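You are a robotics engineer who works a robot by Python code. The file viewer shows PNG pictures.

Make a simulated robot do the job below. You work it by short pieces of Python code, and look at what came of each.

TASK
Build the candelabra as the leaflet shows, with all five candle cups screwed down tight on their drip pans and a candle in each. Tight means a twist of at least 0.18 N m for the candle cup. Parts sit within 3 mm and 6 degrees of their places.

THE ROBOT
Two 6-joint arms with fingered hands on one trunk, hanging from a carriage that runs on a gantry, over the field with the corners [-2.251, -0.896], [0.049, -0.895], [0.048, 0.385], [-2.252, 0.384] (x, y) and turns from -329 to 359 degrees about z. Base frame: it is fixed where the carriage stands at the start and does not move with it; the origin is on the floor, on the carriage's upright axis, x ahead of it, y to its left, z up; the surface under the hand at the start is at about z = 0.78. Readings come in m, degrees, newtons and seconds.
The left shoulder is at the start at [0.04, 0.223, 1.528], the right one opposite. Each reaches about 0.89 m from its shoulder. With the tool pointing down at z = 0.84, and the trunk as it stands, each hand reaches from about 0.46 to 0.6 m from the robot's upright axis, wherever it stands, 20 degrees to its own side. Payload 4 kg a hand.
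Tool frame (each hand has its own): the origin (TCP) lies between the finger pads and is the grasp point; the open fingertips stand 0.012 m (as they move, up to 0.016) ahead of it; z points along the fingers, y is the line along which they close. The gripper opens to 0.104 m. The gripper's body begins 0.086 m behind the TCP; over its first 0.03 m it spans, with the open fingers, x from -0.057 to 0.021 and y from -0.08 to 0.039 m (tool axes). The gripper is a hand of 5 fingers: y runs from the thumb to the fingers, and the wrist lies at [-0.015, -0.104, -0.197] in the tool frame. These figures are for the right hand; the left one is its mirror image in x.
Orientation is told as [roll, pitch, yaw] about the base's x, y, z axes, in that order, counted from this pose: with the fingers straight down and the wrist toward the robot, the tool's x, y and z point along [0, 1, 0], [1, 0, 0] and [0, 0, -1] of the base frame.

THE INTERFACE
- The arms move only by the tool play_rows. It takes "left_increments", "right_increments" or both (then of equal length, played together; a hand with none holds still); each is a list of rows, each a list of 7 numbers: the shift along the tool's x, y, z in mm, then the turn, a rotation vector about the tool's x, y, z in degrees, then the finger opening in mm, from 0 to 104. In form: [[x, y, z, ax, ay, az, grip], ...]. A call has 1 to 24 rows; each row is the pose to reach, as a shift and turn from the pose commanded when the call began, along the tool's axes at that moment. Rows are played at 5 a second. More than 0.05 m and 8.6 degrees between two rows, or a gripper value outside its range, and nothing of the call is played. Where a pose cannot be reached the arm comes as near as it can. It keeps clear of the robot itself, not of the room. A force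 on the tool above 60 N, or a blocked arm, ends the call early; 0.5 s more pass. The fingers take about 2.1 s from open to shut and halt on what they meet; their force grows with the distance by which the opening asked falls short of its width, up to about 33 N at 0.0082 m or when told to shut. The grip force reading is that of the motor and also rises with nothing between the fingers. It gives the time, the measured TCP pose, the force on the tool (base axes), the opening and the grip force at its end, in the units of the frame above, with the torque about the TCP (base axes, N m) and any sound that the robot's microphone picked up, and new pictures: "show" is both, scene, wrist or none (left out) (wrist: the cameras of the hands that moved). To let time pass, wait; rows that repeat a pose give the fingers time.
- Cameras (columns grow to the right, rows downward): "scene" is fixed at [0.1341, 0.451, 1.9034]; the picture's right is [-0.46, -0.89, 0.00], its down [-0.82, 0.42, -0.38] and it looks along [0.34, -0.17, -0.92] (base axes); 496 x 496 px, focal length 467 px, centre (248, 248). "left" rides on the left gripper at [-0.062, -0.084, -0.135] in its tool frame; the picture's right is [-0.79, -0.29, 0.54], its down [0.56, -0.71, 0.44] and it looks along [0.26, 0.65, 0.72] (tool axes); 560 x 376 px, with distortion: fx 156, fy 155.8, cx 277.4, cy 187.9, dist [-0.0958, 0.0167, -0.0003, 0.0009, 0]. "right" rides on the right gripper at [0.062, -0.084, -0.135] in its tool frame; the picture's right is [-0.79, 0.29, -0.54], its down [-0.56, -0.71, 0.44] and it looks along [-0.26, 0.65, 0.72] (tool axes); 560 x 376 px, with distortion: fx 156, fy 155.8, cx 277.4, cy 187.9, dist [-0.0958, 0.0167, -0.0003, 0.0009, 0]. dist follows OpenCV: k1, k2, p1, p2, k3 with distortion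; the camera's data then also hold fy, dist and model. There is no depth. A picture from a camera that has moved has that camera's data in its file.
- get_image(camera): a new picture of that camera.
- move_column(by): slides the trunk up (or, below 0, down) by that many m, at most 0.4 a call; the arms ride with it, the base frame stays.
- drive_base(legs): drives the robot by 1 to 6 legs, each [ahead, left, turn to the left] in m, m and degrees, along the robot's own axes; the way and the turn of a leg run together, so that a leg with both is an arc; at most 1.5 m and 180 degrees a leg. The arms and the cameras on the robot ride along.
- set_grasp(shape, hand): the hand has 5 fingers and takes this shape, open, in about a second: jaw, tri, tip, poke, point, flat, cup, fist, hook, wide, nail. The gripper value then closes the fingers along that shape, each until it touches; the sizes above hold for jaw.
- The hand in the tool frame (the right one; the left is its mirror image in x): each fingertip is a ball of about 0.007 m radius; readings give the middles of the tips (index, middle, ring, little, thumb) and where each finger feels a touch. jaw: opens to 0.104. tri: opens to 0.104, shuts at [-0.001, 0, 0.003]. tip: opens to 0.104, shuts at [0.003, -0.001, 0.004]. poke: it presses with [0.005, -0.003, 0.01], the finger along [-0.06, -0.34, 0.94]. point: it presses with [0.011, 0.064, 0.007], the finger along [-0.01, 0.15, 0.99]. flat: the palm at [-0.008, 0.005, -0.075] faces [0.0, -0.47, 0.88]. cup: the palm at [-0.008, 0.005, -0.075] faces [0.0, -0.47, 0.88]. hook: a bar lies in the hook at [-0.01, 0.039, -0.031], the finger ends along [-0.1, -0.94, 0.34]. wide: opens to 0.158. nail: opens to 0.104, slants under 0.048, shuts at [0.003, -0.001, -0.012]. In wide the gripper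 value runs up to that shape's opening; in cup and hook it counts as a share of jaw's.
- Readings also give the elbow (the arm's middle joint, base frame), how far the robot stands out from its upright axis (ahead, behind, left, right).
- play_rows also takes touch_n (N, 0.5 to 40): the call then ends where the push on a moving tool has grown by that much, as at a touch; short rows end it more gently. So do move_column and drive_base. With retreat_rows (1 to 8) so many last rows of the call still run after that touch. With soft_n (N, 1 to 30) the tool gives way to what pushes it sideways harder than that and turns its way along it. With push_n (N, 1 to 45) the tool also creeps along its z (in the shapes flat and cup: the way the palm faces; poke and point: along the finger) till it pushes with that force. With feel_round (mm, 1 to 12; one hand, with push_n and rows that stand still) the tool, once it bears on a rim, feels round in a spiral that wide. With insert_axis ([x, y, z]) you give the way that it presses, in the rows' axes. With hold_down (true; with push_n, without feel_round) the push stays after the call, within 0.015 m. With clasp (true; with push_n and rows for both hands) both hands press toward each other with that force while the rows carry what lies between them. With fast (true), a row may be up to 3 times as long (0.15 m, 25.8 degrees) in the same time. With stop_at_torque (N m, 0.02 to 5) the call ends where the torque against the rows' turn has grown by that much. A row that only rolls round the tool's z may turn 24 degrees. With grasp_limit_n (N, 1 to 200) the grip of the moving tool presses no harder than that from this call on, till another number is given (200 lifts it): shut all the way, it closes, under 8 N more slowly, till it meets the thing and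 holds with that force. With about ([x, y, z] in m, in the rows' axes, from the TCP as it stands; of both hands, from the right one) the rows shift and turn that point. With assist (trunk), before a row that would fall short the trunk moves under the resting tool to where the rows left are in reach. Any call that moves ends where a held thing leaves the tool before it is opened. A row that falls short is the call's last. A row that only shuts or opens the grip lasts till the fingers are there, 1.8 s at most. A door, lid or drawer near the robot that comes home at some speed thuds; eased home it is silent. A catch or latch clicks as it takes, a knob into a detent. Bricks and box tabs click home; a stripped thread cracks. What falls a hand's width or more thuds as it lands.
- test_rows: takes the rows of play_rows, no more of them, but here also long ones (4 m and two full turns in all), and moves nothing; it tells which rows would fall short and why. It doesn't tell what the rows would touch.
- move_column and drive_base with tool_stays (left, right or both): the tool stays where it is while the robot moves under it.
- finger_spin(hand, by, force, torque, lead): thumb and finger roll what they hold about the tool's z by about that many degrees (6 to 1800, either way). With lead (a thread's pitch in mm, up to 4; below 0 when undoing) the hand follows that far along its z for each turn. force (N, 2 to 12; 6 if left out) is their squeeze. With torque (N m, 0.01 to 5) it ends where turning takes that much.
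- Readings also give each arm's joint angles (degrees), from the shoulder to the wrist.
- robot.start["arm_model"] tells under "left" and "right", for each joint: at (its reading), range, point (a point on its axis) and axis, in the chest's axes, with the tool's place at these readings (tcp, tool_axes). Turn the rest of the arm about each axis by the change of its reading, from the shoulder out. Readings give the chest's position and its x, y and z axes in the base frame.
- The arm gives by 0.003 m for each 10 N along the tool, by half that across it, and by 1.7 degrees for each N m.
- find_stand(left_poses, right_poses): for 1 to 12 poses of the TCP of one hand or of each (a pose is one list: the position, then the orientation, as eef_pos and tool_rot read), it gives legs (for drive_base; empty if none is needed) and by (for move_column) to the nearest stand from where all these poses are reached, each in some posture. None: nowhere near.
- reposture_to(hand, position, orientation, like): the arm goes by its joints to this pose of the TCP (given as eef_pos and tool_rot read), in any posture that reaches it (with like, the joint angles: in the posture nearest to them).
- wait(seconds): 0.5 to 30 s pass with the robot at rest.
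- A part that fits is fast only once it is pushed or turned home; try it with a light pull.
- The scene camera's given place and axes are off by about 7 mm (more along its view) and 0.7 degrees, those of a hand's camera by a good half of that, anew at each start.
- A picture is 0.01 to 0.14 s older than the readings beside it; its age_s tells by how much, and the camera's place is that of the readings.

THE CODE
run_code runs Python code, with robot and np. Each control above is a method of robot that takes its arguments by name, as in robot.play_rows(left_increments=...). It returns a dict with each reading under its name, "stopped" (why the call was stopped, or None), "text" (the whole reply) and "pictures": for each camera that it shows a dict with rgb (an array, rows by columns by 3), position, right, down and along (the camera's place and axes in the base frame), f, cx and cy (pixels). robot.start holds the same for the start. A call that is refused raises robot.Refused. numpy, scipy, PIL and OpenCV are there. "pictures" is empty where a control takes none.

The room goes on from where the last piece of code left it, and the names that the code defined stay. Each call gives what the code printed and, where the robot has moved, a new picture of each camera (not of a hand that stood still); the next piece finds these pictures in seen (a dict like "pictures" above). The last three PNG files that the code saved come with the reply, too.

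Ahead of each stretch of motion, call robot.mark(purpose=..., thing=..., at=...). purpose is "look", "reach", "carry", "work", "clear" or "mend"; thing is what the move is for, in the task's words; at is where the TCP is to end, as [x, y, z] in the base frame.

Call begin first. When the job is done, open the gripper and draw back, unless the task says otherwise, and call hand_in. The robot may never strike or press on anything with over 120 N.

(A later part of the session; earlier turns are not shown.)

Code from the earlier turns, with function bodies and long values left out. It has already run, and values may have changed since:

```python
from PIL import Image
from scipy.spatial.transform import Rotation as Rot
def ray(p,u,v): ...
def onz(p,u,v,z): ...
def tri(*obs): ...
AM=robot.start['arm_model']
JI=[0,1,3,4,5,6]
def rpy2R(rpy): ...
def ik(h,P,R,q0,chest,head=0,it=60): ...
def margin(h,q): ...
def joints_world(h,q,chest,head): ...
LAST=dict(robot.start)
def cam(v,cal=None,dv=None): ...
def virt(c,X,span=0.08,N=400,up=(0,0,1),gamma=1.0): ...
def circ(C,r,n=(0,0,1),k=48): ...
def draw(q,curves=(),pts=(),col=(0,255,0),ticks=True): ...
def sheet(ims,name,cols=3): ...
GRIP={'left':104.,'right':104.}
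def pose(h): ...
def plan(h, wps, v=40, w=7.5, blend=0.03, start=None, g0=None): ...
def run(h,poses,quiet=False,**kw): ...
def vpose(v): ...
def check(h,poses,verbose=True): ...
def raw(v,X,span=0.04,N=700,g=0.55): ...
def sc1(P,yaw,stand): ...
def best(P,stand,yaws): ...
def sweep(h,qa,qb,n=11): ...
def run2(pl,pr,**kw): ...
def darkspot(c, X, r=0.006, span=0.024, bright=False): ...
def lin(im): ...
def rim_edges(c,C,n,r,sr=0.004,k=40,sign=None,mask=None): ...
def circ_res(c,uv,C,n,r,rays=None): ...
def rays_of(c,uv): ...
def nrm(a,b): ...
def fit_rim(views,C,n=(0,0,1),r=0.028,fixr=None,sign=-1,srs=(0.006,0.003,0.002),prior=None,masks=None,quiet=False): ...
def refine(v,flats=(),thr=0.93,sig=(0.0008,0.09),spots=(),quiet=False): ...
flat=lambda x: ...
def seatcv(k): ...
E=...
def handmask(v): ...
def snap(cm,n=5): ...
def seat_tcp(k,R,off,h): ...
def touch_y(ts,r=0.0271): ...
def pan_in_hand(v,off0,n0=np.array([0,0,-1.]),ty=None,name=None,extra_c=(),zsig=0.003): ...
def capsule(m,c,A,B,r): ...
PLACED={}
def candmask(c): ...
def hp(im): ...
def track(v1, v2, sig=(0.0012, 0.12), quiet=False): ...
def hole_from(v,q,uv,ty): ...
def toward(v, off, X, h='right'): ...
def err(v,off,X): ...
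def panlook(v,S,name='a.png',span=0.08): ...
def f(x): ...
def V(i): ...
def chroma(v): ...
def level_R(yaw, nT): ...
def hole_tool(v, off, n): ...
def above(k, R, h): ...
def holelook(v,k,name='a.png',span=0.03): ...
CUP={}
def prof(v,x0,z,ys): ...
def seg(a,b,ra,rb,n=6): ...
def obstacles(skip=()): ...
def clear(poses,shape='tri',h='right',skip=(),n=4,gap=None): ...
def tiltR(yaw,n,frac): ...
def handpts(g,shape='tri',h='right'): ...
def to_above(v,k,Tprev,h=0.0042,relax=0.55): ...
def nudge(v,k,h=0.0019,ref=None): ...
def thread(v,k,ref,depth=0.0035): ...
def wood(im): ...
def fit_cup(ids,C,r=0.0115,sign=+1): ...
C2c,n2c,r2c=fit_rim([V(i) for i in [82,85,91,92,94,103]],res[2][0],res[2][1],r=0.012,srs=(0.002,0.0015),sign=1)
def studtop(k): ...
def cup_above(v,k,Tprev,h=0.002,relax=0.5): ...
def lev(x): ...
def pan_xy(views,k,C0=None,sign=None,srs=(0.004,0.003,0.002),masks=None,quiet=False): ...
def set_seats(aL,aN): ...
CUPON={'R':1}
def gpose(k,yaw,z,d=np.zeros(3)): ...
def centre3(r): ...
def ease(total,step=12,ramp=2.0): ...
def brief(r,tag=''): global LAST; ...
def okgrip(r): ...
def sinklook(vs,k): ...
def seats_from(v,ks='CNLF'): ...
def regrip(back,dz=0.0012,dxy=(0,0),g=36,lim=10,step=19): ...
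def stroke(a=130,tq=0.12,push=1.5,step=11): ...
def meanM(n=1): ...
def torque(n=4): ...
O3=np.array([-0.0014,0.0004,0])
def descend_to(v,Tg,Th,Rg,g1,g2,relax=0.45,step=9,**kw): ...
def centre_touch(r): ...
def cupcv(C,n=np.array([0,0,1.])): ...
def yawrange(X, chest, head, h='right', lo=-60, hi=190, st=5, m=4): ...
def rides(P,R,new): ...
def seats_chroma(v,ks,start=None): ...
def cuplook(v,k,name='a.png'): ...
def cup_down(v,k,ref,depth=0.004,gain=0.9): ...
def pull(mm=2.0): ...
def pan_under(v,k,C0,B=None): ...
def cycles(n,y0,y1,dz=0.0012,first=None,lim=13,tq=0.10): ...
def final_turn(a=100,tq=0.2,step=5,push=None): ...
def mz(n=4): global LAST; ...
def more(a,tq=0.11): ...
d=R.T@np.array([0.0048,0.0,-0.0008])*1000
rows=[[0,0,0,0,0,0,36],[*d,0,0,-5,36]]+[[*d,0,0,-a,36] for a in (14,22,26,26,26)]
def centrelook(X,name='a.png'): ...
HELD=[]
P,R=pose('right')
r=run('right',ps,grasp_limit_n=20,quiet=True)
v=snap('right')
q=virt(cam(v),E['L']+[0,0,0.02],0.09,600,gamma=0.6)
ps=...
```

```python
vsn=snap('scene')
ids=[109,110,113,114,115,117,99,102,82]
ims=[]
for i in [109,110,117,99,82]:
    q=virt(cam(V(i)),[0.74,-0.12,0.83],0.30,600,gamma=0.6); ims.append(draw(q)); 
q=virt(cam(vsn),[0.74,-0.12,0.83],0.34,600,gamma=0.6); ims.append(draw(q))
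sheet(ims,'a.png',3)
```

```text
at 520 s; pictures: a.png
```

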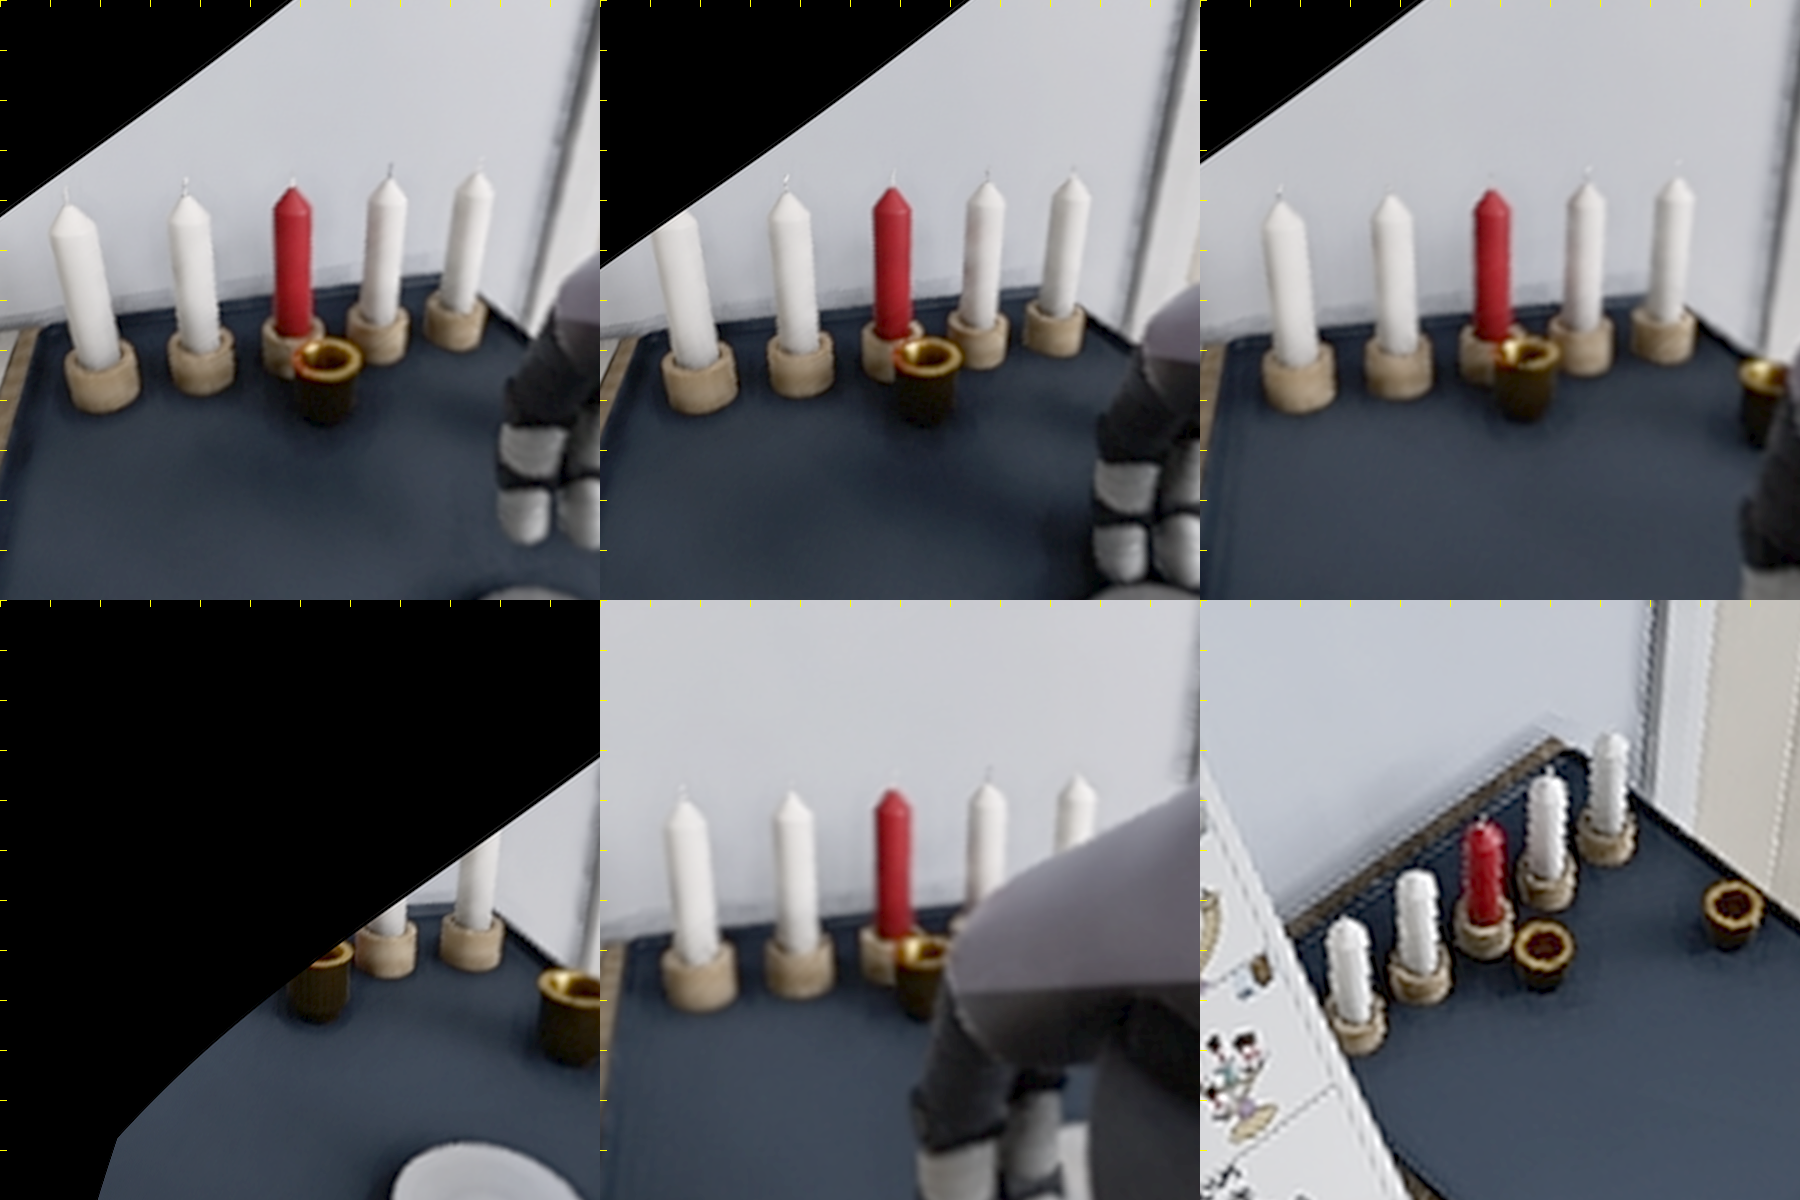

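```python
import inspect
print(brief(LAST) if callable(brief) else None)
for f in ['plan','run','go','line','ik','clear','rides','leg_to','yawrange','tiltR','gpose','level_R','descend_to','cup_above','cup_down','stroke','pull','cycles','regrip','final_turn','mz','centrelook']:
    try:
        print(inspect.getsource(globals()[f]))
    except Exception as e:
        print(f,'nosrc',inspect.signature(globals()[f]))
```

```text
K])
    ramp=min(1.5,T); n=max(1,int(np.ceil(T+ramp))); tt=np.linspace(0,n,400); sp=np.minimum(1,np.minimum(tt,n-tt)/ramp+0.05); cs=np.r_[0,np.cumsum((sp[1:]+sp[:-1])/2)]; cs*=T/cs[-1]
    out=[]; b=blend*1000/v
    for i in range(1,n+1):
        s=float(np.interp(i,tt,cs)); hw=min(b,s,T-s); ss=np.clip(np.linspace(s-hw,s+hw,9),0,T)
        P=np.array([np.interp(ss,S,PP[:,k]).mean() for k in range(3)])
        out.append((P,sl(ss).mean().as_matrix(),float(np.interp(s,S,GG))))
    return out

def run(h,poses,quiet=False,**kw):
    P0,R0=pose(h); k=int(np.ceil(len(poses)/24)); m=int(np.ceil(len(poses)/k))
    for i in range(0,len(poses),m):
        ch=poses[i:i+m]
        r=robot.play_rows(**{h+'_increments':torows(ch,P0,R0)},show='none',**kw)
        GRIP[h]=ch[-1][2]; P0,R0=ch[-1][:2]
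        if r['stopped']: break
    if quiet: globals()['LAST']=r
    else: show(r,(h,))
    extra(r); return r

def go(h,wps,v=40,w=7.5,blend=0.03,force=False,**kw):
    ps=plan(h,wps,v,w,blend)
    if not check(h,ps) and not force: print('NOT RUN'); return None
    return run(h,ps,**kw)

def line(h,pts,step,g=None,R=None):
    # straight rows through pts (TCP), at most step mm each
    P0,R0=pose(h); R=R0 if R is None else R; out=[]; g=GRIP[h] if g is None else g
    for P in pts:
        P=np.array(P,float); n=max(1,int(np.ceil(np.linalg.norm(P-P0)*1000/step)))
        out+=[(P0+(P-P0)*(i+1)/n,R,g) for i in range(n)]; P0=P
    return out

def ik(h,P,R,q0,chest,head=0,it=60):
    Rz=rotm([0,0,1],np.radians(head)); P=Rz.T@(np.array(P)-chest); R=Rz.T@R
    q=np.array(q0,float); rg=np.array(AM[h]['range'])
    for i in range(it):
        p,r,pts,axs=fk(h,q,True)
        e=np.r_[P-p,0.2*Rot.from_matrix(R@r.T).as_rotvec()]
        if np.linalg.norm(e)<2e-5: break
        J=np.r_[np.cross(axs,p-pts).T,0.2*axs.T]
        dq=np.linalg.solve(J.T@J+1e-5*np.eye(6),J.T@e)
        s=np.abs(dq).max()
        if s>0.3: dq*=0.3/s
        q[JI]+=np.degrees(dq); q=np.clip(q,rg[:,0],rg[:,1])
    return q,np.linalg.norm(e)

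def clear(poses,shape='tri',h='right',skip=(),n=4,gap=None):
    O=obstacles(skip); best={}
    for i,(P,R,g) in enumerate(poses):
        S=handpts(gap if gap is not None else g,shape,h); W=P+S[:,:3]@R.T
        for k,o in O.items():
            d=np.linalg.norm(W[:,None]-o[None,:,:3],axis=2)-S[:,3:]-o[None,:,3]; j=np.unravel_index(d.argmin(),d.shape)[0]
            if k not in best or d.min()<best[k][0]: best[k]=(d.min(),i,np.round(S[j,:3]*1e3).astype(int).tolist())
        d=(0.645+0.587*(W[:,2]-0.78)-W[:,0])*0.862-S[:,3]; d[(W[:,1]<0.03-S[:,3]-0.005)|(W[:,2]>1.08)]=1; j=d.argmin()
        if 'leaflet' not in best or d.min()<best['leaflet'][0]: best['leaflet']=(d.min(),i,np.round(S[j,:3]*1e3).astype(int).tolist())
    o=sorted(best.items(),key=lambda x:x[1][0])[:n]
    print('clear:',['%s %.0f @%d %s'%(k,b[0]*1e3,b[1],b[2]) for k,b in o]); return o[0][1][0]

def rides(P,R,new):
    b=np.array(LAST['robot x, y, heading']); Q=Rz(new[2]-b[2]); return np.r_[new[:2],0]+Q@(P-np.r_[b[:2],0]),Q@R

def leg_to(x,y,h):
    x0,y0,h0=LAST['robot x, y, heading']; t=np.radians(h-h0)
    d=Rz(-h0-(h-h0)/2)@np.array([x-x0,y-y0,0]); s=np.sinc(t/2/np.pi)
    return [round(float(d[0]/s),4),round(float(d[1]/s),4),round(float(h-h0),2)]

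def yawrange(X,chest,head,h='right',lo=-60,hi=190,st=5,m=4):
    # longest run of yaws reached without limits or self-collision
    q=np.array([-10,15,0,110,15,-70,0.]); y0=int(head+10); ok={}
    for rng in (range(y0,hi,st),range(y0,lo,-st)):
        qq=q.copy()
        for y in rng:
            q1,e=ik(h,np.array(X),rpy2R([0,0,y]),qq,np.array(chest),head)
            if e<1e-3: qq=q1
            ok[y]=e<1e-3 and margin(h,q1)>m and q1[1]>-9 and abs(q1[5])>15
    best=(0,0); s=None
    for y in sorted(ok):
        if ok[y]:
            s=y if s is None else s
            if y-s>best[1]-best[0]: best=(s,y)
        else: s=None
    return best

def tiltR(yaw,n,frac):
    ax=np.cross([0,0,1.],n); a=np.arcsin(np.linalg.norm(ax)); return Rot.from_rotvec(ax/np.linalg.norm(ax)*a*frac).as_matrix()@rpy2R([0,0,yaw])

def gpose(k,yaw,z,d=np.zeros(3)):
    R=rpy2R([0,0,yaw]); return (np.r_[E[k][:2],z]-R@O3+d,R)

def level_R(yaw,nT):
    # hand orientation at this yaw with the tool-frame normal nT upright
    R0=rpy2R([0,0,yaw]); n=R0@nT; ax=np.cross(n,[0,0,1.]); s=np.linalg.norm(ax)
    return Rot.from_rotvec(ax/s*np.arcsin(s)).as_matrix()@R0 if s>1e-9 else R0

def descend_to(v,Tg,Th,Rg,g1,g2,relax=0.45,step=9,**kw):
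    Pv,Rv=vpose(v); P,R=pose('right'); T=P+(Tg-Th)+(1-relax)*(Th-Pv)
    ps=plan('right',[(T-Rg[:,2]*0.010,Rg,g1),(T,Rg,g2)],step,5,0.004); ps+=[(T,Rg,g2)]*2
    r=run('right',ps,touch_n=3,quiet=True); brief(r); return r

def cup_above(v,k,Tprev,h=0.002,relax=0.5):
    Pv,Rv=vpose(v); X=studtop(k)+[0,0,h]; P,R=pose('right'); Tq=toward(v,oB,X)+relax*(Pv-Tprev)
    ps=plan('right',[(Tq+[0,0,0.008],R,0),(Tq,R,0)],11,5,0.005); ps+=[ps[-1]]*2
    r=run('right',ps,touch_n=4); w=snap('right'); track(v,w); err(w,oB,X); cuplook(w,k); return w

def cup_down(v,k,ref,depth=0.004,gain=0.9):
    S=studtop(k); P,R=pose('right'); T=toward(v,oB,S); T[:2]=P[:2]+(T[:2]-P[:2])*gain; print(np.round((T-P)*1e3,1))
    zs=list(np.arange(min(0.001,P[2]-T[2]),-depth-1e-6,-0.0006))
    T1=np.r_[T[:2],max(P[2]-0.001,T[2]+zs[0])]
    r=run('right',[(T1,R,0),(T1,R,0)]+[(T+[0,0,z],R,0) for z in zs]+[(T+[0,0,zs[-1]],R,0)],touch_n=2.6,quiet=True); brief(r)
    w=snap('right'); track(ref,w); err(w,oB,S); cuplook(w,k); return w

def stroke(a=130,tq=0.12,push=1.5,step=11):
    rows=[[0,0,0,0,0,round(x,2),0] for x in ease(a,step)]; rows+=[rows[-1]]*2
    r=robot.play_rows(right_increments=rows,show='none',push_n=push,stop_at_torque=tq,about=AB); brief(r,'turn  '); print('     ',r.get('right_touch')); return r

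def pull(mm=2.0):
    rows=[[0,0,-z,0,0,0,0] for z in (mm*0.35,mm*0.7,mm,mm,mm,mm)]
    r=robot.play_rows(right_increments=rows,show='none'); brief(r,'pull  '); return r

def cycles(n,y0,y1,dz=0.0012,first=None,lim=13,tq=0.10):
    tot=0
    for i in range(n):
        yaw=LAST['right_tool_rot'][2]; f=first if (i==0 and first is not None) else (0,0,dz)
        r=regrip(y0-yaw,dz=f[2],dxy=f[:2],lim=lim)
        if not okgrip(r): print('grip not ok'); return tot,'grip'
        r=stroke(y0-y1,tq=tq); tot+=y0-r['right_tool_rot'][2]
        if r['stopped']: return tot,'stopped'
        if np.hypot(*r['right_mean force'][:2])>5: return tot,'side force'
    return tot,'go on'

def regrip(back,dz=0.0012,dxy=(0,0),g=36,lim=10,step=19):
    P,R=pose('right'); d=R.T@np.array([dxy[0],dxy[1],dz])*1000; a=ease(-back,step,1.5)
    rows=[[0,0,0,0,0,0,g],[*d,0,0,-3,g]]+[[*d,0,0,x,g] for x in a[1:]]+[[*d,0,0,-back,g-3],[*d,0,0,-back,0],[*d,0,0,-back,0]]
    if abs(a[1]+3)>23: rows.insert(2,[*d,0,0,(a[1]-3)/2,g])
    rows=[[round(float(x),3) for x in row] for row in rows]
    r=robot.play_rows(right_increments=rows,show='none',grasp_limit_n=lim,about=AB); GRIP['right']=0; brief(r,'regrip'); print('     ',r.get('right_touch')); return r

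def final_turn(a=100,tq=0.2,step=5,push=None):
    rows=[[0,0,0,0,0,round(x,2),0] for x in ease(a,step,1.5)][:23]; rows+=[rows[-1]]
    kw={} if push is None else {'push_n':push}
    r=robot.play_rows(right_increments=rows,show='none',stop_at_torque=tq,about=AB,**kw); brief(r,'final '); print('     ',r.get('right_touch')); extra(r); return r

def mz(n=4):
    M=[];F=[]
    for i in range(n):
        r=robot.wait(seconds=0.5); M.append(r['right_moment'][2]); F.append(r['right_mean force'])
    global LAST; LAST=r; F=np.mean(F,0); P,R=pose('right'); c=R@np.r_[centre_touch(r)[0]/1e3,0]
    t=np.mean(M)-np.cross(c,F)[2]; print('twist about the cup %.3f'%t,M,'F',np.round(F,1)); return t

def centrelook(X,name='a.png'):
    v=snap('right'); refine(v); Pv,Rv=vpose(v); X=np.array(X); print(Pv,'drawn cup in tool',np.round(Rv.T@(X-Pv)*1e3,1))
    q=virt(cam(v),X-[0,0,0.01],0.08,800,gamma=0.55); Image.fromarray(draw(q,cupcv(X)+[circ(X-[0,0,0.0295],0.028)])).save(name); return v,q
at 520 s; pictures: none, as the robot has not moved
```

```python
Xc=[0.74,-0.12,0.83]
QV={i:virt(cam(V(i)),Xc,0.30,600,gamma=0.7) for i in (109,110,117,99,82)}
QS=virt(cam(vsn) if 'cam' in vsn else vsn,Xc,0.34,600,gamma=0.8)
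tips={109:[(70,205),(187,196),(293,186),(390,178),(480,171)],117:[(81,202),(191,195),(291,189),(387,183),(477,177)],82:[(83,203),(192,191),(293,189),(388,183),(479,175)]}
sc_=[(147,328),(217,280),(285,230),(348,182),(410,142)]
for j in range(5):
    X,res=tri(*[(QV[i],*tips[i][j]) for i in tips],(QS,*sc_[j])); print(j,np.round(X,4),res)
print(tri((QV[109],330,357),(QV[117],327,353),(QS,344,344)))
print(tri((QV[117],567,375),(QS,533,306)))
for i in QV: print(i,np.round(QV[i]['position'],3))
sheet([draw(QV[i]) for i in (109,117,82)]+[draw(QS)],'a.png',2)
s=robot.get_image(camera='scene'); 
Image.fromarray(s['pictures']['scene']['rgb']).resize((992,992),Image.LANCZOS).save('b.png')
```

```text
0 [ 0.752  -0.0204  0.8831] [array([-3. ,  2.5]), array([0.2, 0.6]), array([-0.1, -0.5]), array([ 1.2, -2.8])]
1 [ 0.7497 -0.0697  0.8845] [array([-2.5,  0.3]), array([-0.7, -0.9]), array([-1.1,  3.2]), array([ 2.6, -3.2])]
2 [ 0.75   -0.119   0.8842] [array([-1.5,  1.9]), array([ 1.1, -0.6]), array([-0.8, -0.5]), array([ 0.8, -0.9])]
3 [ 0.7515 -0.169   0.8839] [array([-1.4,  1.5]), array([ 0.2, -0.5]), array([-0.5, -0.3]), array([ 1.3, -0.8])]
4 [ 0.7476 -0.2163  0.8853] [array([-2. ,  0.8]), array([-0.8, -0.8]), array([-2.2,  1.4]), array([ 4.1, -1.8])]
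(array([ 0.70830851, -0.12505809,  0.81471675]), [array([-1.2,  1.1]), array([ 0.7, -0.5]), array([ 0.3, -0.6])])
(array([ 0.65267538, -0.21811711,  0.8182907 ]), [array([ 5.5, -0.8]), array([-3.7,  1.4])])
109 [ 0.516 -0.056  0.956]
110 [ 0.517 -0.057  0.933]
117 [ 0.414 -0.031  0.963]
99 [ 0.431 -0.067  0.946]
82 [ 0.391 -0.026  0.969]
at 520 s; pictures: a.png, b.png
```

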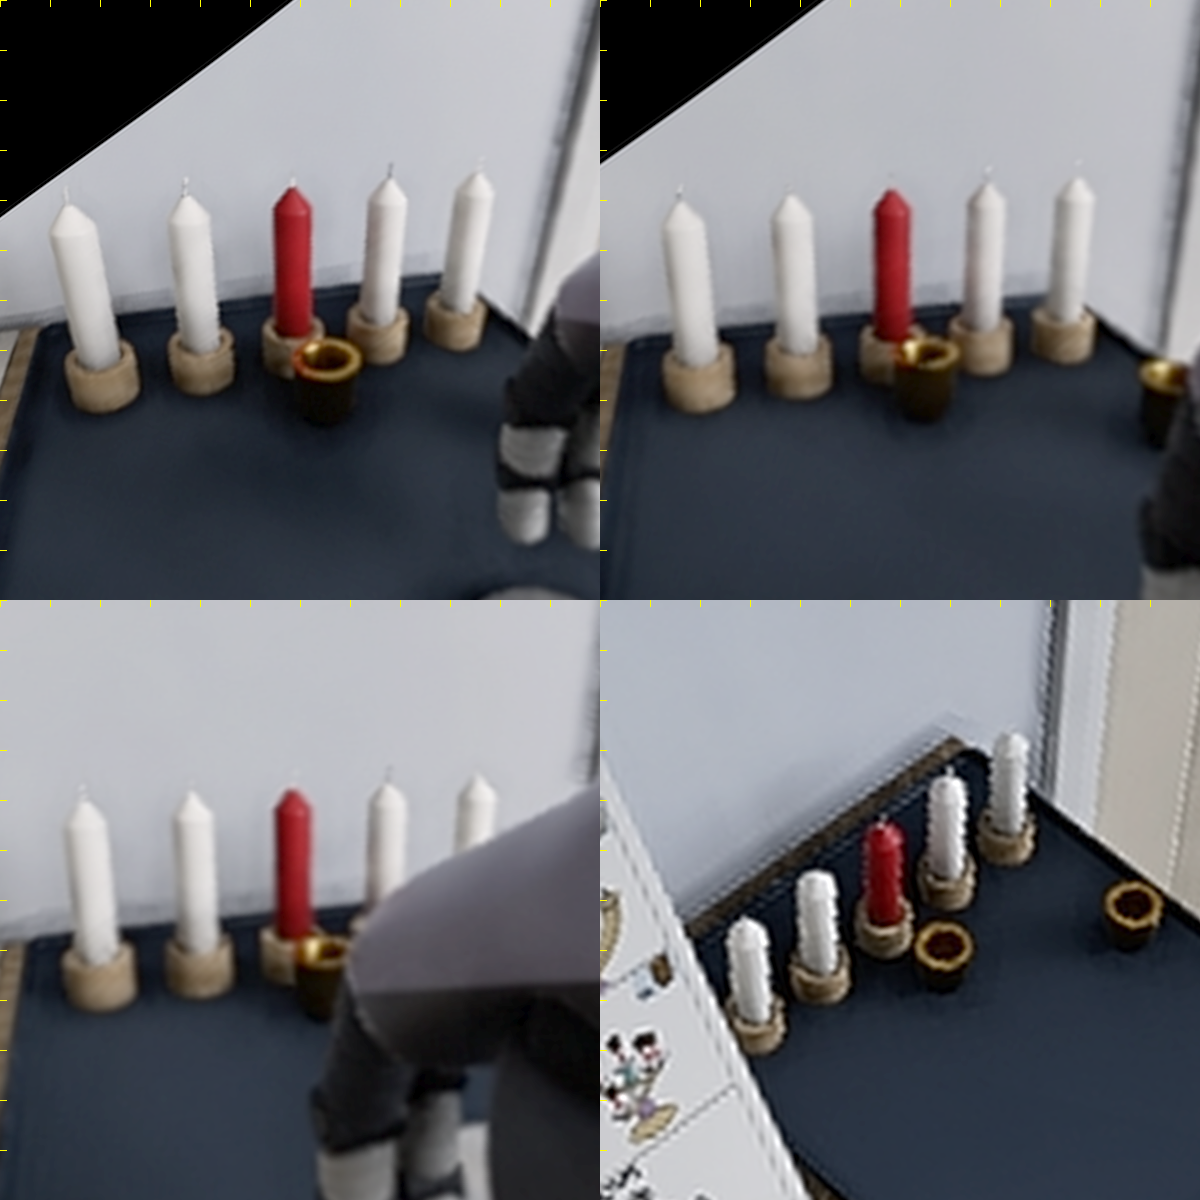

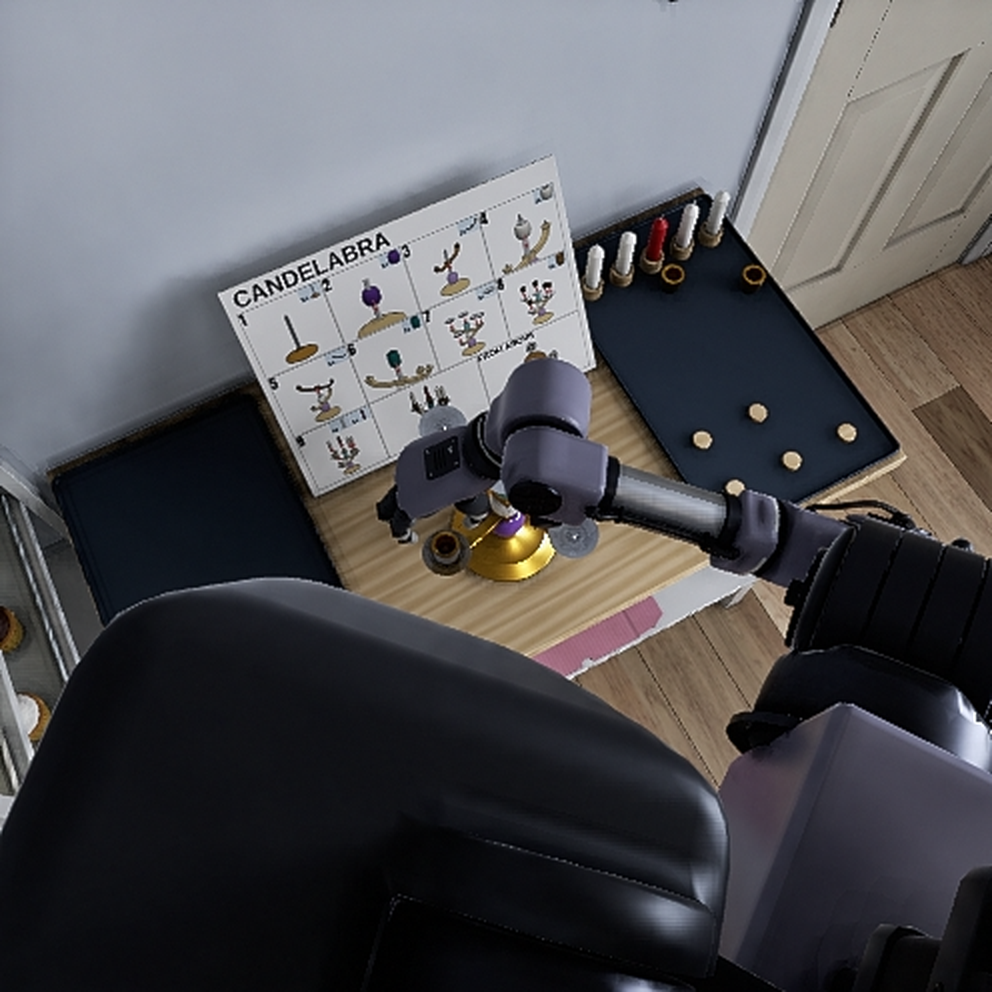

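```python
cs_=cam(vsn) if 'cam' in vsn else vsn
print(cs_['position'])
for nm,u,v,z in [('door bottom a',830,322,0.0),('door bottom b',960,268,0.0),('table corner R',700,189,0.781),('table corner L',48,472,0.781),('table back',250,392,0.781),('tray corner',705,195,0.795),('table front R',906,455,0.781),('tray right rim',820,345,0.795),('tray right rim',760,262,0.795)]:
    print(nm,np.round(onz(cs_,u/2-0.25,v/2-0.25,z),3))
for u,v in [(218,290),(553,155),(597,367),(312,497)]:
    d=ray(cs_,u/2-0.25,v/2-0.25); o=np.array(cs_['position']); t=(0.645+0.587*(o[2]-0.78)-o[0])/(d[0]-0.587*d[2]); print('leaflet',np.round(o+d*t,3))
im=s['pictures']['scene']['rgb'][60:200,340:496]
Image.fromarray(im).resize((156*7,140*7),Image.LANCZOS).save('a.png')
```

```text
[0.12337383 0.45866477 1.90164859]
door bottom a [ 0.853 -0.82   0.   ]
door bottom b [ 0.834 -1.194  0.   ]
table corner R [ 0.837 -0.259  0.781]
table corner L [0.838 0.751 0.781]
table back [0.827 0.471 0.781]
tray corner [ 0.815 -0.25   0.795]
table front R [ 0.337 -0.264  0.781]
tray right rim [ 0.524 -0.252  0.795]
tray right rim [ 0.677 -0.256  0.795]
leaflet [0.798 0.452 1.041]
leaflet [0.796 0.033 1.038]
leaflet [0.644 0.031 0.778]
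leaflet [0.645 0.457 0.78 ]
at 520 s; pictures: a.png
```

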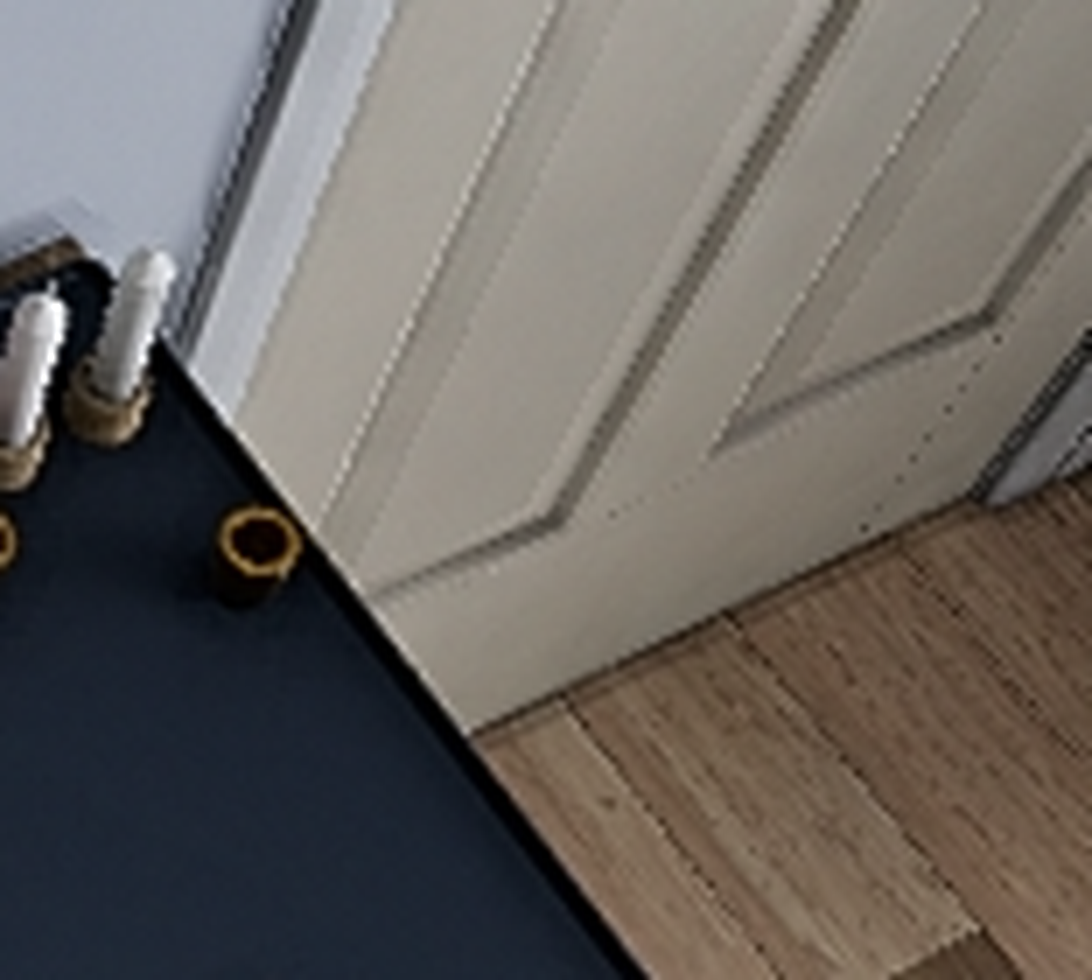

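```python
CAND={0:np.array([0.751,-0.0204,0.884]),1:np.array([0.7505,-0.0697,0.884]),2:np.array([0.750,-0.119,0.884]),3:np.array([0.750,-0.1685,0.884]),4:np.array([0.750,-0.218,0.884])}
HOLD={i:np.r_[CAND[i][:2],0.785] for i in CAND}
CUP[3]=np.array([0.7083,-0.125,0.8155]); CUP[4]=np.array([0.654,-0.219,0.8155])
_obst0=obstacles
def obstacles(skip=()):
    O=_obst0(skip)
    for i in CAND: O['k%d'%i]=np.array(seg(CAND[i]-[0,0,0.085],CAND[i]-[0,0,0.013],0.0105,0.0105,14)+seg(CAND[i],CAND[i]+[0,0,0.008],0.003,0.001,3))
    for i in HOLD: O['h%d'%i]=np.array(seg(HOLD[i]+[0,0,0.008],HOLD[i]+[0,0,0.014],0.017,0.018,2))
    return {k:x for k,x in O.items() if k not in skip}
def clear(poses,shape='tri',h='right',skip=(),n=4,gap=None,quiet=False):
    O=obstacles(skip); best={}
    for i,(P,R,g) in enumerate(poses):
        S=handpts(gap if gap is not None else g,shape,h); W=P+S[:,:3]@R.T
        def up(k,d):
            j=np.unravel_index(d.argmin(),d.shape)[0]
            if k not in best or d.min()<best[k][0]: best[k]=(d.min(),i,np.round(S[j,:3]*1e3).astype(int).tolist())
        for k,o in O.items(): up(k,np.linalg.norm(W[:,None]-o[None,:,:3],axis=2)-S[:,3:]-o[None,:,3])
        e=np.array([0.587,0,1.])/np.hypot(0.587,1); rel=W-[0.645,0,0.78]; t=np.clip(rel@e,0,0.305); Q=np.array([0.645,0,0.78])+t[:,None]*e; Q[:,1]=np.clip(W[:,1],0.03,0.457)
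        up('leaflet',np.linalg.norm(W-Q,axis=1)-S[:,3]-0.002); up('wall',0.835-W[:,0]-S[:,3])
    o=sorted(best.items(),key=lambda x:x[1][0])[:n]
    if not quiet: print('clear:',['%s %.0f @%d %s'%(k,b[0]*1e3,b[1],b[2]) for k,b in o])
    return o[0][1][0]
print(HELD)
for yaw in range(-90,100,15):
    R=rpy2R([0,0,yaw]); P=CUP[3]-[0,0,0.008]-R@O3
    print(yaw,end=' '); clear([(P+[0,0,z],R,42) for z in np.arange(0,0.11,0.005)],skip=('c3',))
```

```text
[]
-90 clear: ['k3 10 @0 [11, 36, -46]', 'h3 10 @0 [9, 28, 4]', 'k1 13 @0 [0, -42, -72]', 'k2 21 @0 [0, 2, -102]']
-75 clear: ['k3 2 @0 [11, 40, -35]', 'h3 6 @0 [9, 30, -4]', 'h2 14 @0 [9, 28, 4]', 'leaflet 14 @1 [66, -94, -146]']
-60 clear: ['k3 -0 @0 [11, 40, -35]', 'h3 6 @0 [9, 30, -4]', 'h2 6 @0 [9, 28, 4]', 'k2 8 @0 [11, 29, -68]']
-45 clear: ['h2 -1 @0 [9, 28, 4]', 'k2 -0 @0 [11, 29, -68]', 'k3 2 @0 [-8, 40, -35]', 'h3 8 @0 [-10, 30, -4]']
-30 clear: ['h2 -8 @0 [9, 28, 4]', 'k2 -8 @0 [11, 33, -57]', 'k3 1 @0 [-8, 40, -35]', 'h3 6 @0 [-10, 30, -4]']
-15 clear: ['k2 -15 @0 [11, 36, -46]', 'h2 -11 @0 [9, 28, 4]', 'k3 3 @4 [-28, 28, -45]', 'h3 8 @0 [-10, 28, 4]']
0 clear: ['k2 -13 @0 [11, 40, -35]', 'h2 -10 @0 [9, 28, 4]', 'k3 -7 @4 [-46, 28, -45]', 'h3 13 @0 [-10, 28, 4]']
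15 clear: ['k2 -17 @0 [-8, 40, -35]', 'k3 -13 @1 [-46, 26, -60]', 'h2 -10 @0 [-10, 28, 4]', 'k1 14 @0 [11, 40, -35]']
30 clear: ['k2 -11 @0 [-8, 36, -46]', 'h2 -11 @0 [-10, 28, 4]', 'k3 -6 @3 [-46, 16, -50]', 'k1 9 @0 [11, 40, -35]']
45 clear: ['k2 -15 @4 [-28, 28, -45]', 'h2 -7 @0 [-10, 28, 4]', 'k3 -3 @2 [-46, 4, -55]', 'k1 10 @0 [11, 40, -35]']
60 clear: ['k2 -15 @1 [-28, 26, -60]', 'k3 -3 @1 [-46, -8, -60]', 'h2 -0 @0 [-10, 28, 4]', 'k1 10 @0 [-8, 40, -35]']
75 clear: ['k2 -14 @3 [-46, 16, -50]', 'k3 4 @0 [-36, -28, -106]', 'h2 7 @0 [-10, 28, 4]', 'k1 12 @0 [-8, 40, -35]']
90 clear: ['k2 -15 @2 [-46, 4, -55]', 'k3 1 @0 [-36, -43, -108]', 'k1 6 @4 [-46, 28, -45]', 'h2 15 @0 [-10, 28, 4]']
at 520 s; pictures: none, as the robot has not moved
```

```python
import time
print(AM['right']['range'], np.round(joints_world('right',np.array(LAST['right_joint angles']),np.array(LAST['chest position']),34.3),3))
def reach(P,R,chest,head,q0s=([-10,15,0,110,15,-70,0.],[-40,20,0,70,-40,-60,60.],[-40,20,0,70,40,-60,-60.]),m=4,h='right'):
    for q0 in q0s:
        q,e=ik(h,np.array(P),R,np.array(q0),np.array(chest),head,it=30)
        if e<1e-3 and margin(h,q)>m and q[1]>-9 and abs(q[5])>12: return q
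    return None
t0=time.time()
R3=rpy2R([0,0,-88]); P3=CUP[3]-[0,0,0.008]
for hd_ in (-30,-15,0,15):
    for cz in (1.2,1.3,1.4):
        row=''
        for y0 in np.arange(-0.2,0.39,0.05):
            q=reach(P3,R3,[0.048,y0,cz],hd_); row+=' #' if q is not None else ' .'
            if q is not None: ql=q
        print(hd_,cz,row, np.round(ql) if '#' in row else '')
print(time.time()-t0)
```

```text
[[-66.0, 170.0], [-23.0, 147.0], [0.0, 0.0], [2.0, 144.0], [-164.0, 164.0], [-115.0, 115.0], [-172.0, 172.0]] [[0.09  0.276 1.432]
 [0.13  0.218 1.432]
 [0.188 0.054 1.134]
 [0.264 0.124 1.137]
 [0.44  0.246 1.184]
 [0.45  0.278 1.14 ]]
-30 1.2  . . . . . . . . . . . . 
-30 1.3  . . . . . . . . . . . . 
-30 1.4  . . . . . . . . . . . . 
-15 1.2  . . . . . . . . . . . . 
-15 1.3  . . . . . . . . . . . . 
-15 1.4  . . . . . . . . . . . . 
0 1.2  . . . . . . . . # # # # [ 59.   9.   0.  21. -33. -76.  88.]
0 1.3  . . . . . . . . . . . . 
0 1.4  . . . . . . . . . . . . 
15 1.2  . . . . # # # # # # # # [ 36.  28.   0.  55. -15. -92.  85.]
15 1.3  . . . . # # # # # # # # [ 40.  24.   0.  32. -20. -73.  93.]
15 1.4  . . . . . . . . . . . . 
11.812877178192139
at 520 s; pictures: none, as the robot has not moved
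```

```python
def fkb(h,Q):
    m=AM[h]; n=len(Q); R=np.tile(np.eye(3),(n,1,1)); t=np.zeros((n,3)); pts=[];axs=[]
    for j in JI:
        p=np.array(m['point'][j]); a=np.array(m['axis'][j]); a=a/np.linalg.norm(a)
        pts.append(R@p+t); axs.append(R@a)
        K=np.array([[0,-a[2],a[1]],[a[2],0,-a[0]],[-a[1],a[0],0]]); th=np.radians(Q[:,j]-m['at'][j])[:,None,None]
        Rj=np.eye(3)+np.sin(th)*K+(1-np.cos(th))*(K@K)
        t=t+np.einsum('nij,nj->ni',R,p-Rj@p); R=R@Rj
    return R@np.array(m['tcp'])+t,R@np.array(m['tool_axes']).T,np.stack(pts,1),np.stack(axs,1)
def ikb(h,P,R,chest,head,q0=(0,15,0,90,15,-70,0.),it=25):
    P=np.atleast_2d(P); n=len(P); R=np.broadcast_to(R,(n,3,3)); head=np.broadcast_to(head,(n,))
    Z=Rot.from_euler('z',np.array(head,float)[:,None],degrees=True).as_matrix()
    P=np.einsum('nji,nj->ni',Z,P-chest); R=np.einsum('nji,njk->nik',Z,R)
    Q=np.array(np.broadcast_to(q0,(n,7)),float); rg=np.array(AM[h]['range'])
    for i in range(it):
        p,r,pts,axs=fkb(h,Q); e=np.c_[P-p,0.2*Rot.from_matrix(R@r.transpose(0,2,1)).as_rotvec()]
        Jt=np.concatenate([np.cross(axs,p[:,None]-pts),0.2*axs],2)
        dq=np.linalg.solve(Jt@Jt.transpose(0,2,1)+1e-5*np.eye(6),(Jt@e[...,None]))[...,0]
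        dq*=np.minimum(1,0.3/np.maximum(np.abs(dq).max(1),1e-9))[:,None]
        Q[:,JI]+=np.degrees(dq); Q=np.clip(Q,rg[:,0],rg[:,1])
    mg=np.minimum(Q[:,JI]-rg[JI,0],rg[JI,1]-Q[:,JI]).min(1)
    ok=(np.linalg.norm(e,axis=1)<1e-3)&(mg>4)&(Q[:,1]>-9)&(np.abs(Q[:,5])>15)&(Q[:,3]>14)
    return Q,ok
import itertools
ST=np.array([(0.046,y,h_,cz) for y in (0.15,0.2,0.25,0.3,0.35) for h_ in (0,10,20,30) for cz in (1.27,1.32,1.37,1.43)])
CH=ST[:,[0,1,3]]; HD=ST[:,2]; n=len(ST)
def okb(P,yaw): return ikb('right',np.tile(P,(n,1)),rpy2R([0,0,yaw]),CH,HD)[1]
t0=time.time(); YS=np.arange(-90,150,10)
def yr(P):
    M=np.array([okb(P,y) for y in YS]); out=[]
    for i in range(n):
        best=(0,-1); s_=None
        for j in range(len(YS)):
            if M[j,i]:
                s_=j if s_ is None else s_
                if j-s_>best[1]-best[0]: best=(s_,j)
            else: s_=None
        out.append((int(YS[best[0]]),int(YS[best[1]])) if best[1]>=0 else None)
    return out
RES={k:yr(E[k]+[0,0,0.03]) for k in 'FNC'}
RES['c2']=yr(CUP[2]-[0,0,0.008]); RES['c3']=yr(CUP[3]-[0,0,0.008]); RES['c4']=yr(CUP[4]-[0,0,0.008])
print(time.time()-t0)
for i in range(n): print(ST[i][1:],' '.join('%s%s'%(k,RES[k][i] if RES[k][i] else '-') for k in RES))
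```

```text
11.985289096832275
[0.15 0.   1.27] F- N- C- c2- c3(-80, 60) c4(-90, 70)
[0.15 0.   1.32] F- N- C- c2- c3(-60, 50) c4(-90, 60)
[0.15 0.   1.37] F- N- C- c2- c3(-40, 30) c4(-80, 40)
[0.15 0.   1.43] F- N- C- c2(80, 100) c3- c4(-50, 10)
[ 0.15 10.    1.27] F- N- C- c2(60, 100) c3(-90, 80) c4(-90, 90)
[ 0.15 10.    1.32] F- N- C- c2(60, 110) c3(-90, 70) c4(-90, 70)
[ 0.15 10.    1.37] F- N- C- c2(50, 120) c3(-70, 50) c4(-90, 60)
[ 0.15 10.    1.43] F- N- C- c2(40, 140) c3(-40, 20) c4(-70, 30)
[ 0.15 20.    1.27] F- N- C- c2(40, 120) c3(-90, 100) c4(-90, 110)
[ 0.15 20.    1.32] F- N- C- c2(40, 120) c3(-90, 80) c4(-90, 90)
[ 0.15 20.    1.37] F- N- C- c2(30, 130) c3(-90, 70) c4(-90, 70)
[ 0.15 20.    1.43] F- N- C- c2(30, 140) c3(-60, 40) c4(-90, 50)
[ 0.15 30.    1.27] F(80, 80) N- C- c2(80, 140) c3(-90, 120) c4(50, 130)
[ 0.15 30.    1.32] F(80, 100) N- C- c2(20, 140) c3(-90, 100) c4(-90, 110)
[ 0.15 30.    1.37] F(80, 120) N- C- c2(20, 140) c3(-90, 80) c4(-90, 80)
[ 0.15 30.    1.43] F(80, 140) N- C(110, 110) c2(10, 140) c3(-80, 50) c4(-90, 60)
[0.2  0.   1.27] F- N- C- c2(50, 80) c3(-80, 50) c4(-90, 60)
[0.2  0.   1.32] F- N- C- c2(50, 100) c3(-60, 40) c4(-90, 50)
[0.2  0.   1.37] F- N- C- c2(40, 110) c3(-40, 20) c4(-70, 30)
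[0.2  0.   1.43] F- N- C- c2(40, 140) c3- c4(-30, 0)
[ 0.2  10.    1.27] F- N- C- c2(30, 110) c3(-90, 70) c4(-90, 70)
[ 0.2  10.    1.32] F- N- C- c2(30, 110) c3(-90, 60) c4(-90, 60)
[ 0.2  10.    1.37] F- N- C- c2(20, 120) c3(-70, 40) c4(-90, 40)
[ 0.2  10.    1.43] F- N- C- c2(20, 140) c3(-30, 10) c4(-70, 20)
[ 0.2  20.    1.27] F- N- C- c2(10, 130) c3(-90, 90) c4(-90, 90)
[ 0.2  20.    1.32] F- N- C- c2(10, 130) c3(-90, 70) c4(-90, 70)
[ 0.2  20.    1.37] F- N- C- c2(10, 140) c3(-90, 60) c4(-90, 60)
[ 0.2  20.    1.43] F(110, 120) N- C- c2(-10, 140) c3(-60, 30) c4(-90, 30)
[ 0.2  30.    1.27] F(60, 80) N- C- c2(0, 60) c3(-90, 100) c4(-90, -40)
[ 0.2  30.    1.32] F(60, 100) N- C- c2(-10, 140) c3(-90, 80) c4(-90, 10)
[ 0.2  30.    1.37] F(60, 110) N- C(80, 90) c2(-20, 140) c3(-90, 70) c4(-90, 60)
[ 0.2  30.    1.43] F(50, 130) N(90, 110) C(70, 110) c2(-30, 140) c3(-80, 40) c4(-90, 40)
[0.25 0.   1.27] F- N- C- c2(20, 90) c3(-80, 40) c4(-90, 40)
[0.25 0.   1.32] F- N- C- c2(20, 100) c3(-60, 30) c4(-90, 30)
[0.25 0.   1.37] F- N- C- c2(10, 110) c3(-40, 10) c4(-70, 10)
[0.25 0.   1.43] F- N- C- c2(10, 130) c3- c4-
[ 0.25 10.    1.27] F- N- C- c2(0, 120) c3(-90, 60) c4(-90, 60)
[ 0.25 10.    1.32] F- N- C- c2(0, 120) c3(-90, 50) c4(-90, 50)
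[ 0.25 10.    1.37] F- N- C- c2(-10, 130) c3(-70, 30) c4(-90, 30)
[ 0.25 10.    1.43] F- N- C- c2(-20, 140) c3(-20, -10) c4(-60, 0)
[ 0.25 20.    1.27] F- N- C- c2(-20, 140) c3(-90, 70) c4(-90, 70)
[ 0.25 20.    1.32] F(70, 90) N- C- c2(-20, 140) c3(-90, 60) c4(-90, 60)
[ 0.25 20.    1.37] F(70, 100) N- C- c2(-30, 140) c3(-90, 40) c4(-90, 40)
[ 0.25 20.    1.43] F(70, 120) N(90, 100) C(80, 100) c2(-50, 140) c3(-60, 20) c4(-80, 20)
[ 0.25 30.    1.27] F(40, 90) N- C(100, 100) c2(-80, 10) c3(-90, 90) c4(30, 80)
[ 0.25 30.    1.32] F(40, 100) N- C(80, 100) c2(-90, 40) c3(-90, 70) c4(-90, -10)
[ 0.25 30.    1.37] F(30, 110) N(120, 120) C(50, 110) c2(-90, 140) c3(-90, 50) c4(-90, 40)
[ 0.25 30.    1.43] F(30, 120) N(60, 120) C(50, 120) c2(-90, 140) c3(-80, 30) c4(-90, 20)
[0.3  0.   1.27] F- N- C- c2(-10, 100) c3(-70, 30) c4(-90, 30)
[0.3  0.   1.32] F- N- C- c2(-10, 110) c3(-60, 10) c4(-80, 10)
[0.3  0.   1.37] F- N- C- c2(-20, 110) c3- c4(-50, -10)
[0.3  0.   1.43] F- N- C- c2(-30, 130) c3- c4-
[ 0.3  10.    1.27] F- N- C- c2(-30, 130) c3(-90, 50) c4(-90, 40)
[ 0.3  10.    1.32] F- N- C- c2(-40, 130) c3(-80, 30) c4(-90, 30)
[ 0.3  10.    1.37] F- N- C- c2(-50, 130) c3(-60, 20) c4(-80, 10)
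[ 0.3  10.    1.43] F(90, 120) N- C- c2(-90, 140) c3- c4-
[ 0.3  20.    1.27] F(50, 60) N- C- c2(-90, 10) c3(-90, 60) c4(-90, 50)
[ 0.3  20.    1.32] F(50, 90) N- C- c2(-90, 140) c3(-90, 50) c4(-90, 40)
[ 0.3  20.    1.37] F(50, 100) N(100, 100) C(60, 90) c2(-90, 140) c3(-80, 30) c4(-90, 20)
[ 0.3  20.    1.43] F(40, 120) N(60, 110) C(50, 100) c2(-90, 140) c3(-50, 0) c4(-60, -10)
[ 0.3  30.    1.27] F(10, 110) N- C(110, 130) c2(-80, -20) c3(-90, 70) c4(-90, -60)
[ 0.3  30.    1.32] F(10, 110) N- C(100, 130) c2(-90, -10) c3(-90, 50) c4(-90, -20)
[ 0.3  30.    1.37] F(10, 120) N(130, 140) C(70, 130) c2(-90, 30) c3(-90, 40) c4(-90, 30)
[ 0.3  30.    1.43] F(10, 130) N(40, 140) C(30, 130) c2(-90, 10) c3(-70, 10) c4(-80, 0)
[0.35 0.   1.27] F- N- C- c2(-40, 110) c3(-70, 20) c4(-80, 10)
[0.35 0.   1.32] F- N- C- c2(-50, 110) c3(-50, 0) c4(-60, -10)
[0.35 0.   1.37] F- N- C- c2(-60, 120) c3- c4-
[0.35 0.   1.43] F- N- C- c2(-90, 140) c3- c4-
[ 0.35 10.    1.27] F- N- C- c2(-90, 40) c3(-90, 30) c4(-90, 20)
[ 0.35 10.    1.32] F(60, 80) N- C- c2(-90, 130) c3(-70, 20) c4(-90, 10)
[ 0.35 10.    1.37] F(60, 90) N(70, 90) C(60, 70) c2(-90, 130) c3(-50, 0) c4(-60, -10)
[ 0.35 10.    1.43] F(50, 110) N(50, 100) C(50, 90) c2(-90, 140) c3- c4-
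[ 0.35 20.    1.27] F(20, 80) N- C(90, 100) c2(-80, -20) c3(-90, 40) c4(-90, 30)
[ 0.35 20.    1.32] F(20, 90) N(130, 130) C(70, 100) c2(-90, 10) c3(-90, 30) c4(-90, 20)
[ 0.35 20.    1.37] F(20, 100) N(100, 120) C(30, 110) c2(-90, 140) c3(-70, 10) c4(-80, 0)
[ 0.35 20.    1.43] F(20, 110) N(30, 120) C(30, 110) c2(-90, 140) c3- c4-
[ 0.35 30.    1.27] F(-20, 120) N- C(120, 140) c2(-80, -50) c3(-90, 50) c4(-90, -70)
[ 0.35 30.    1.32] F(-20, 120) N- C(110, 140) c2(-90, -30) c3(-90, 40) c4(-90, -20)
[ 0.35 30.    1.37] F(-30, 120) N(130, 140) C(70, 140) c2(-90, -10) c3(-90, 20) c4(-90, 0)
[ 0.35 30.    1.43] F(-40, 130) N(10, 140) C(0, 140) c2(-90, 0) c3(-50, -10) c4(-50, -30)
at 520 s; pictures: none, as the robot has not moved
```

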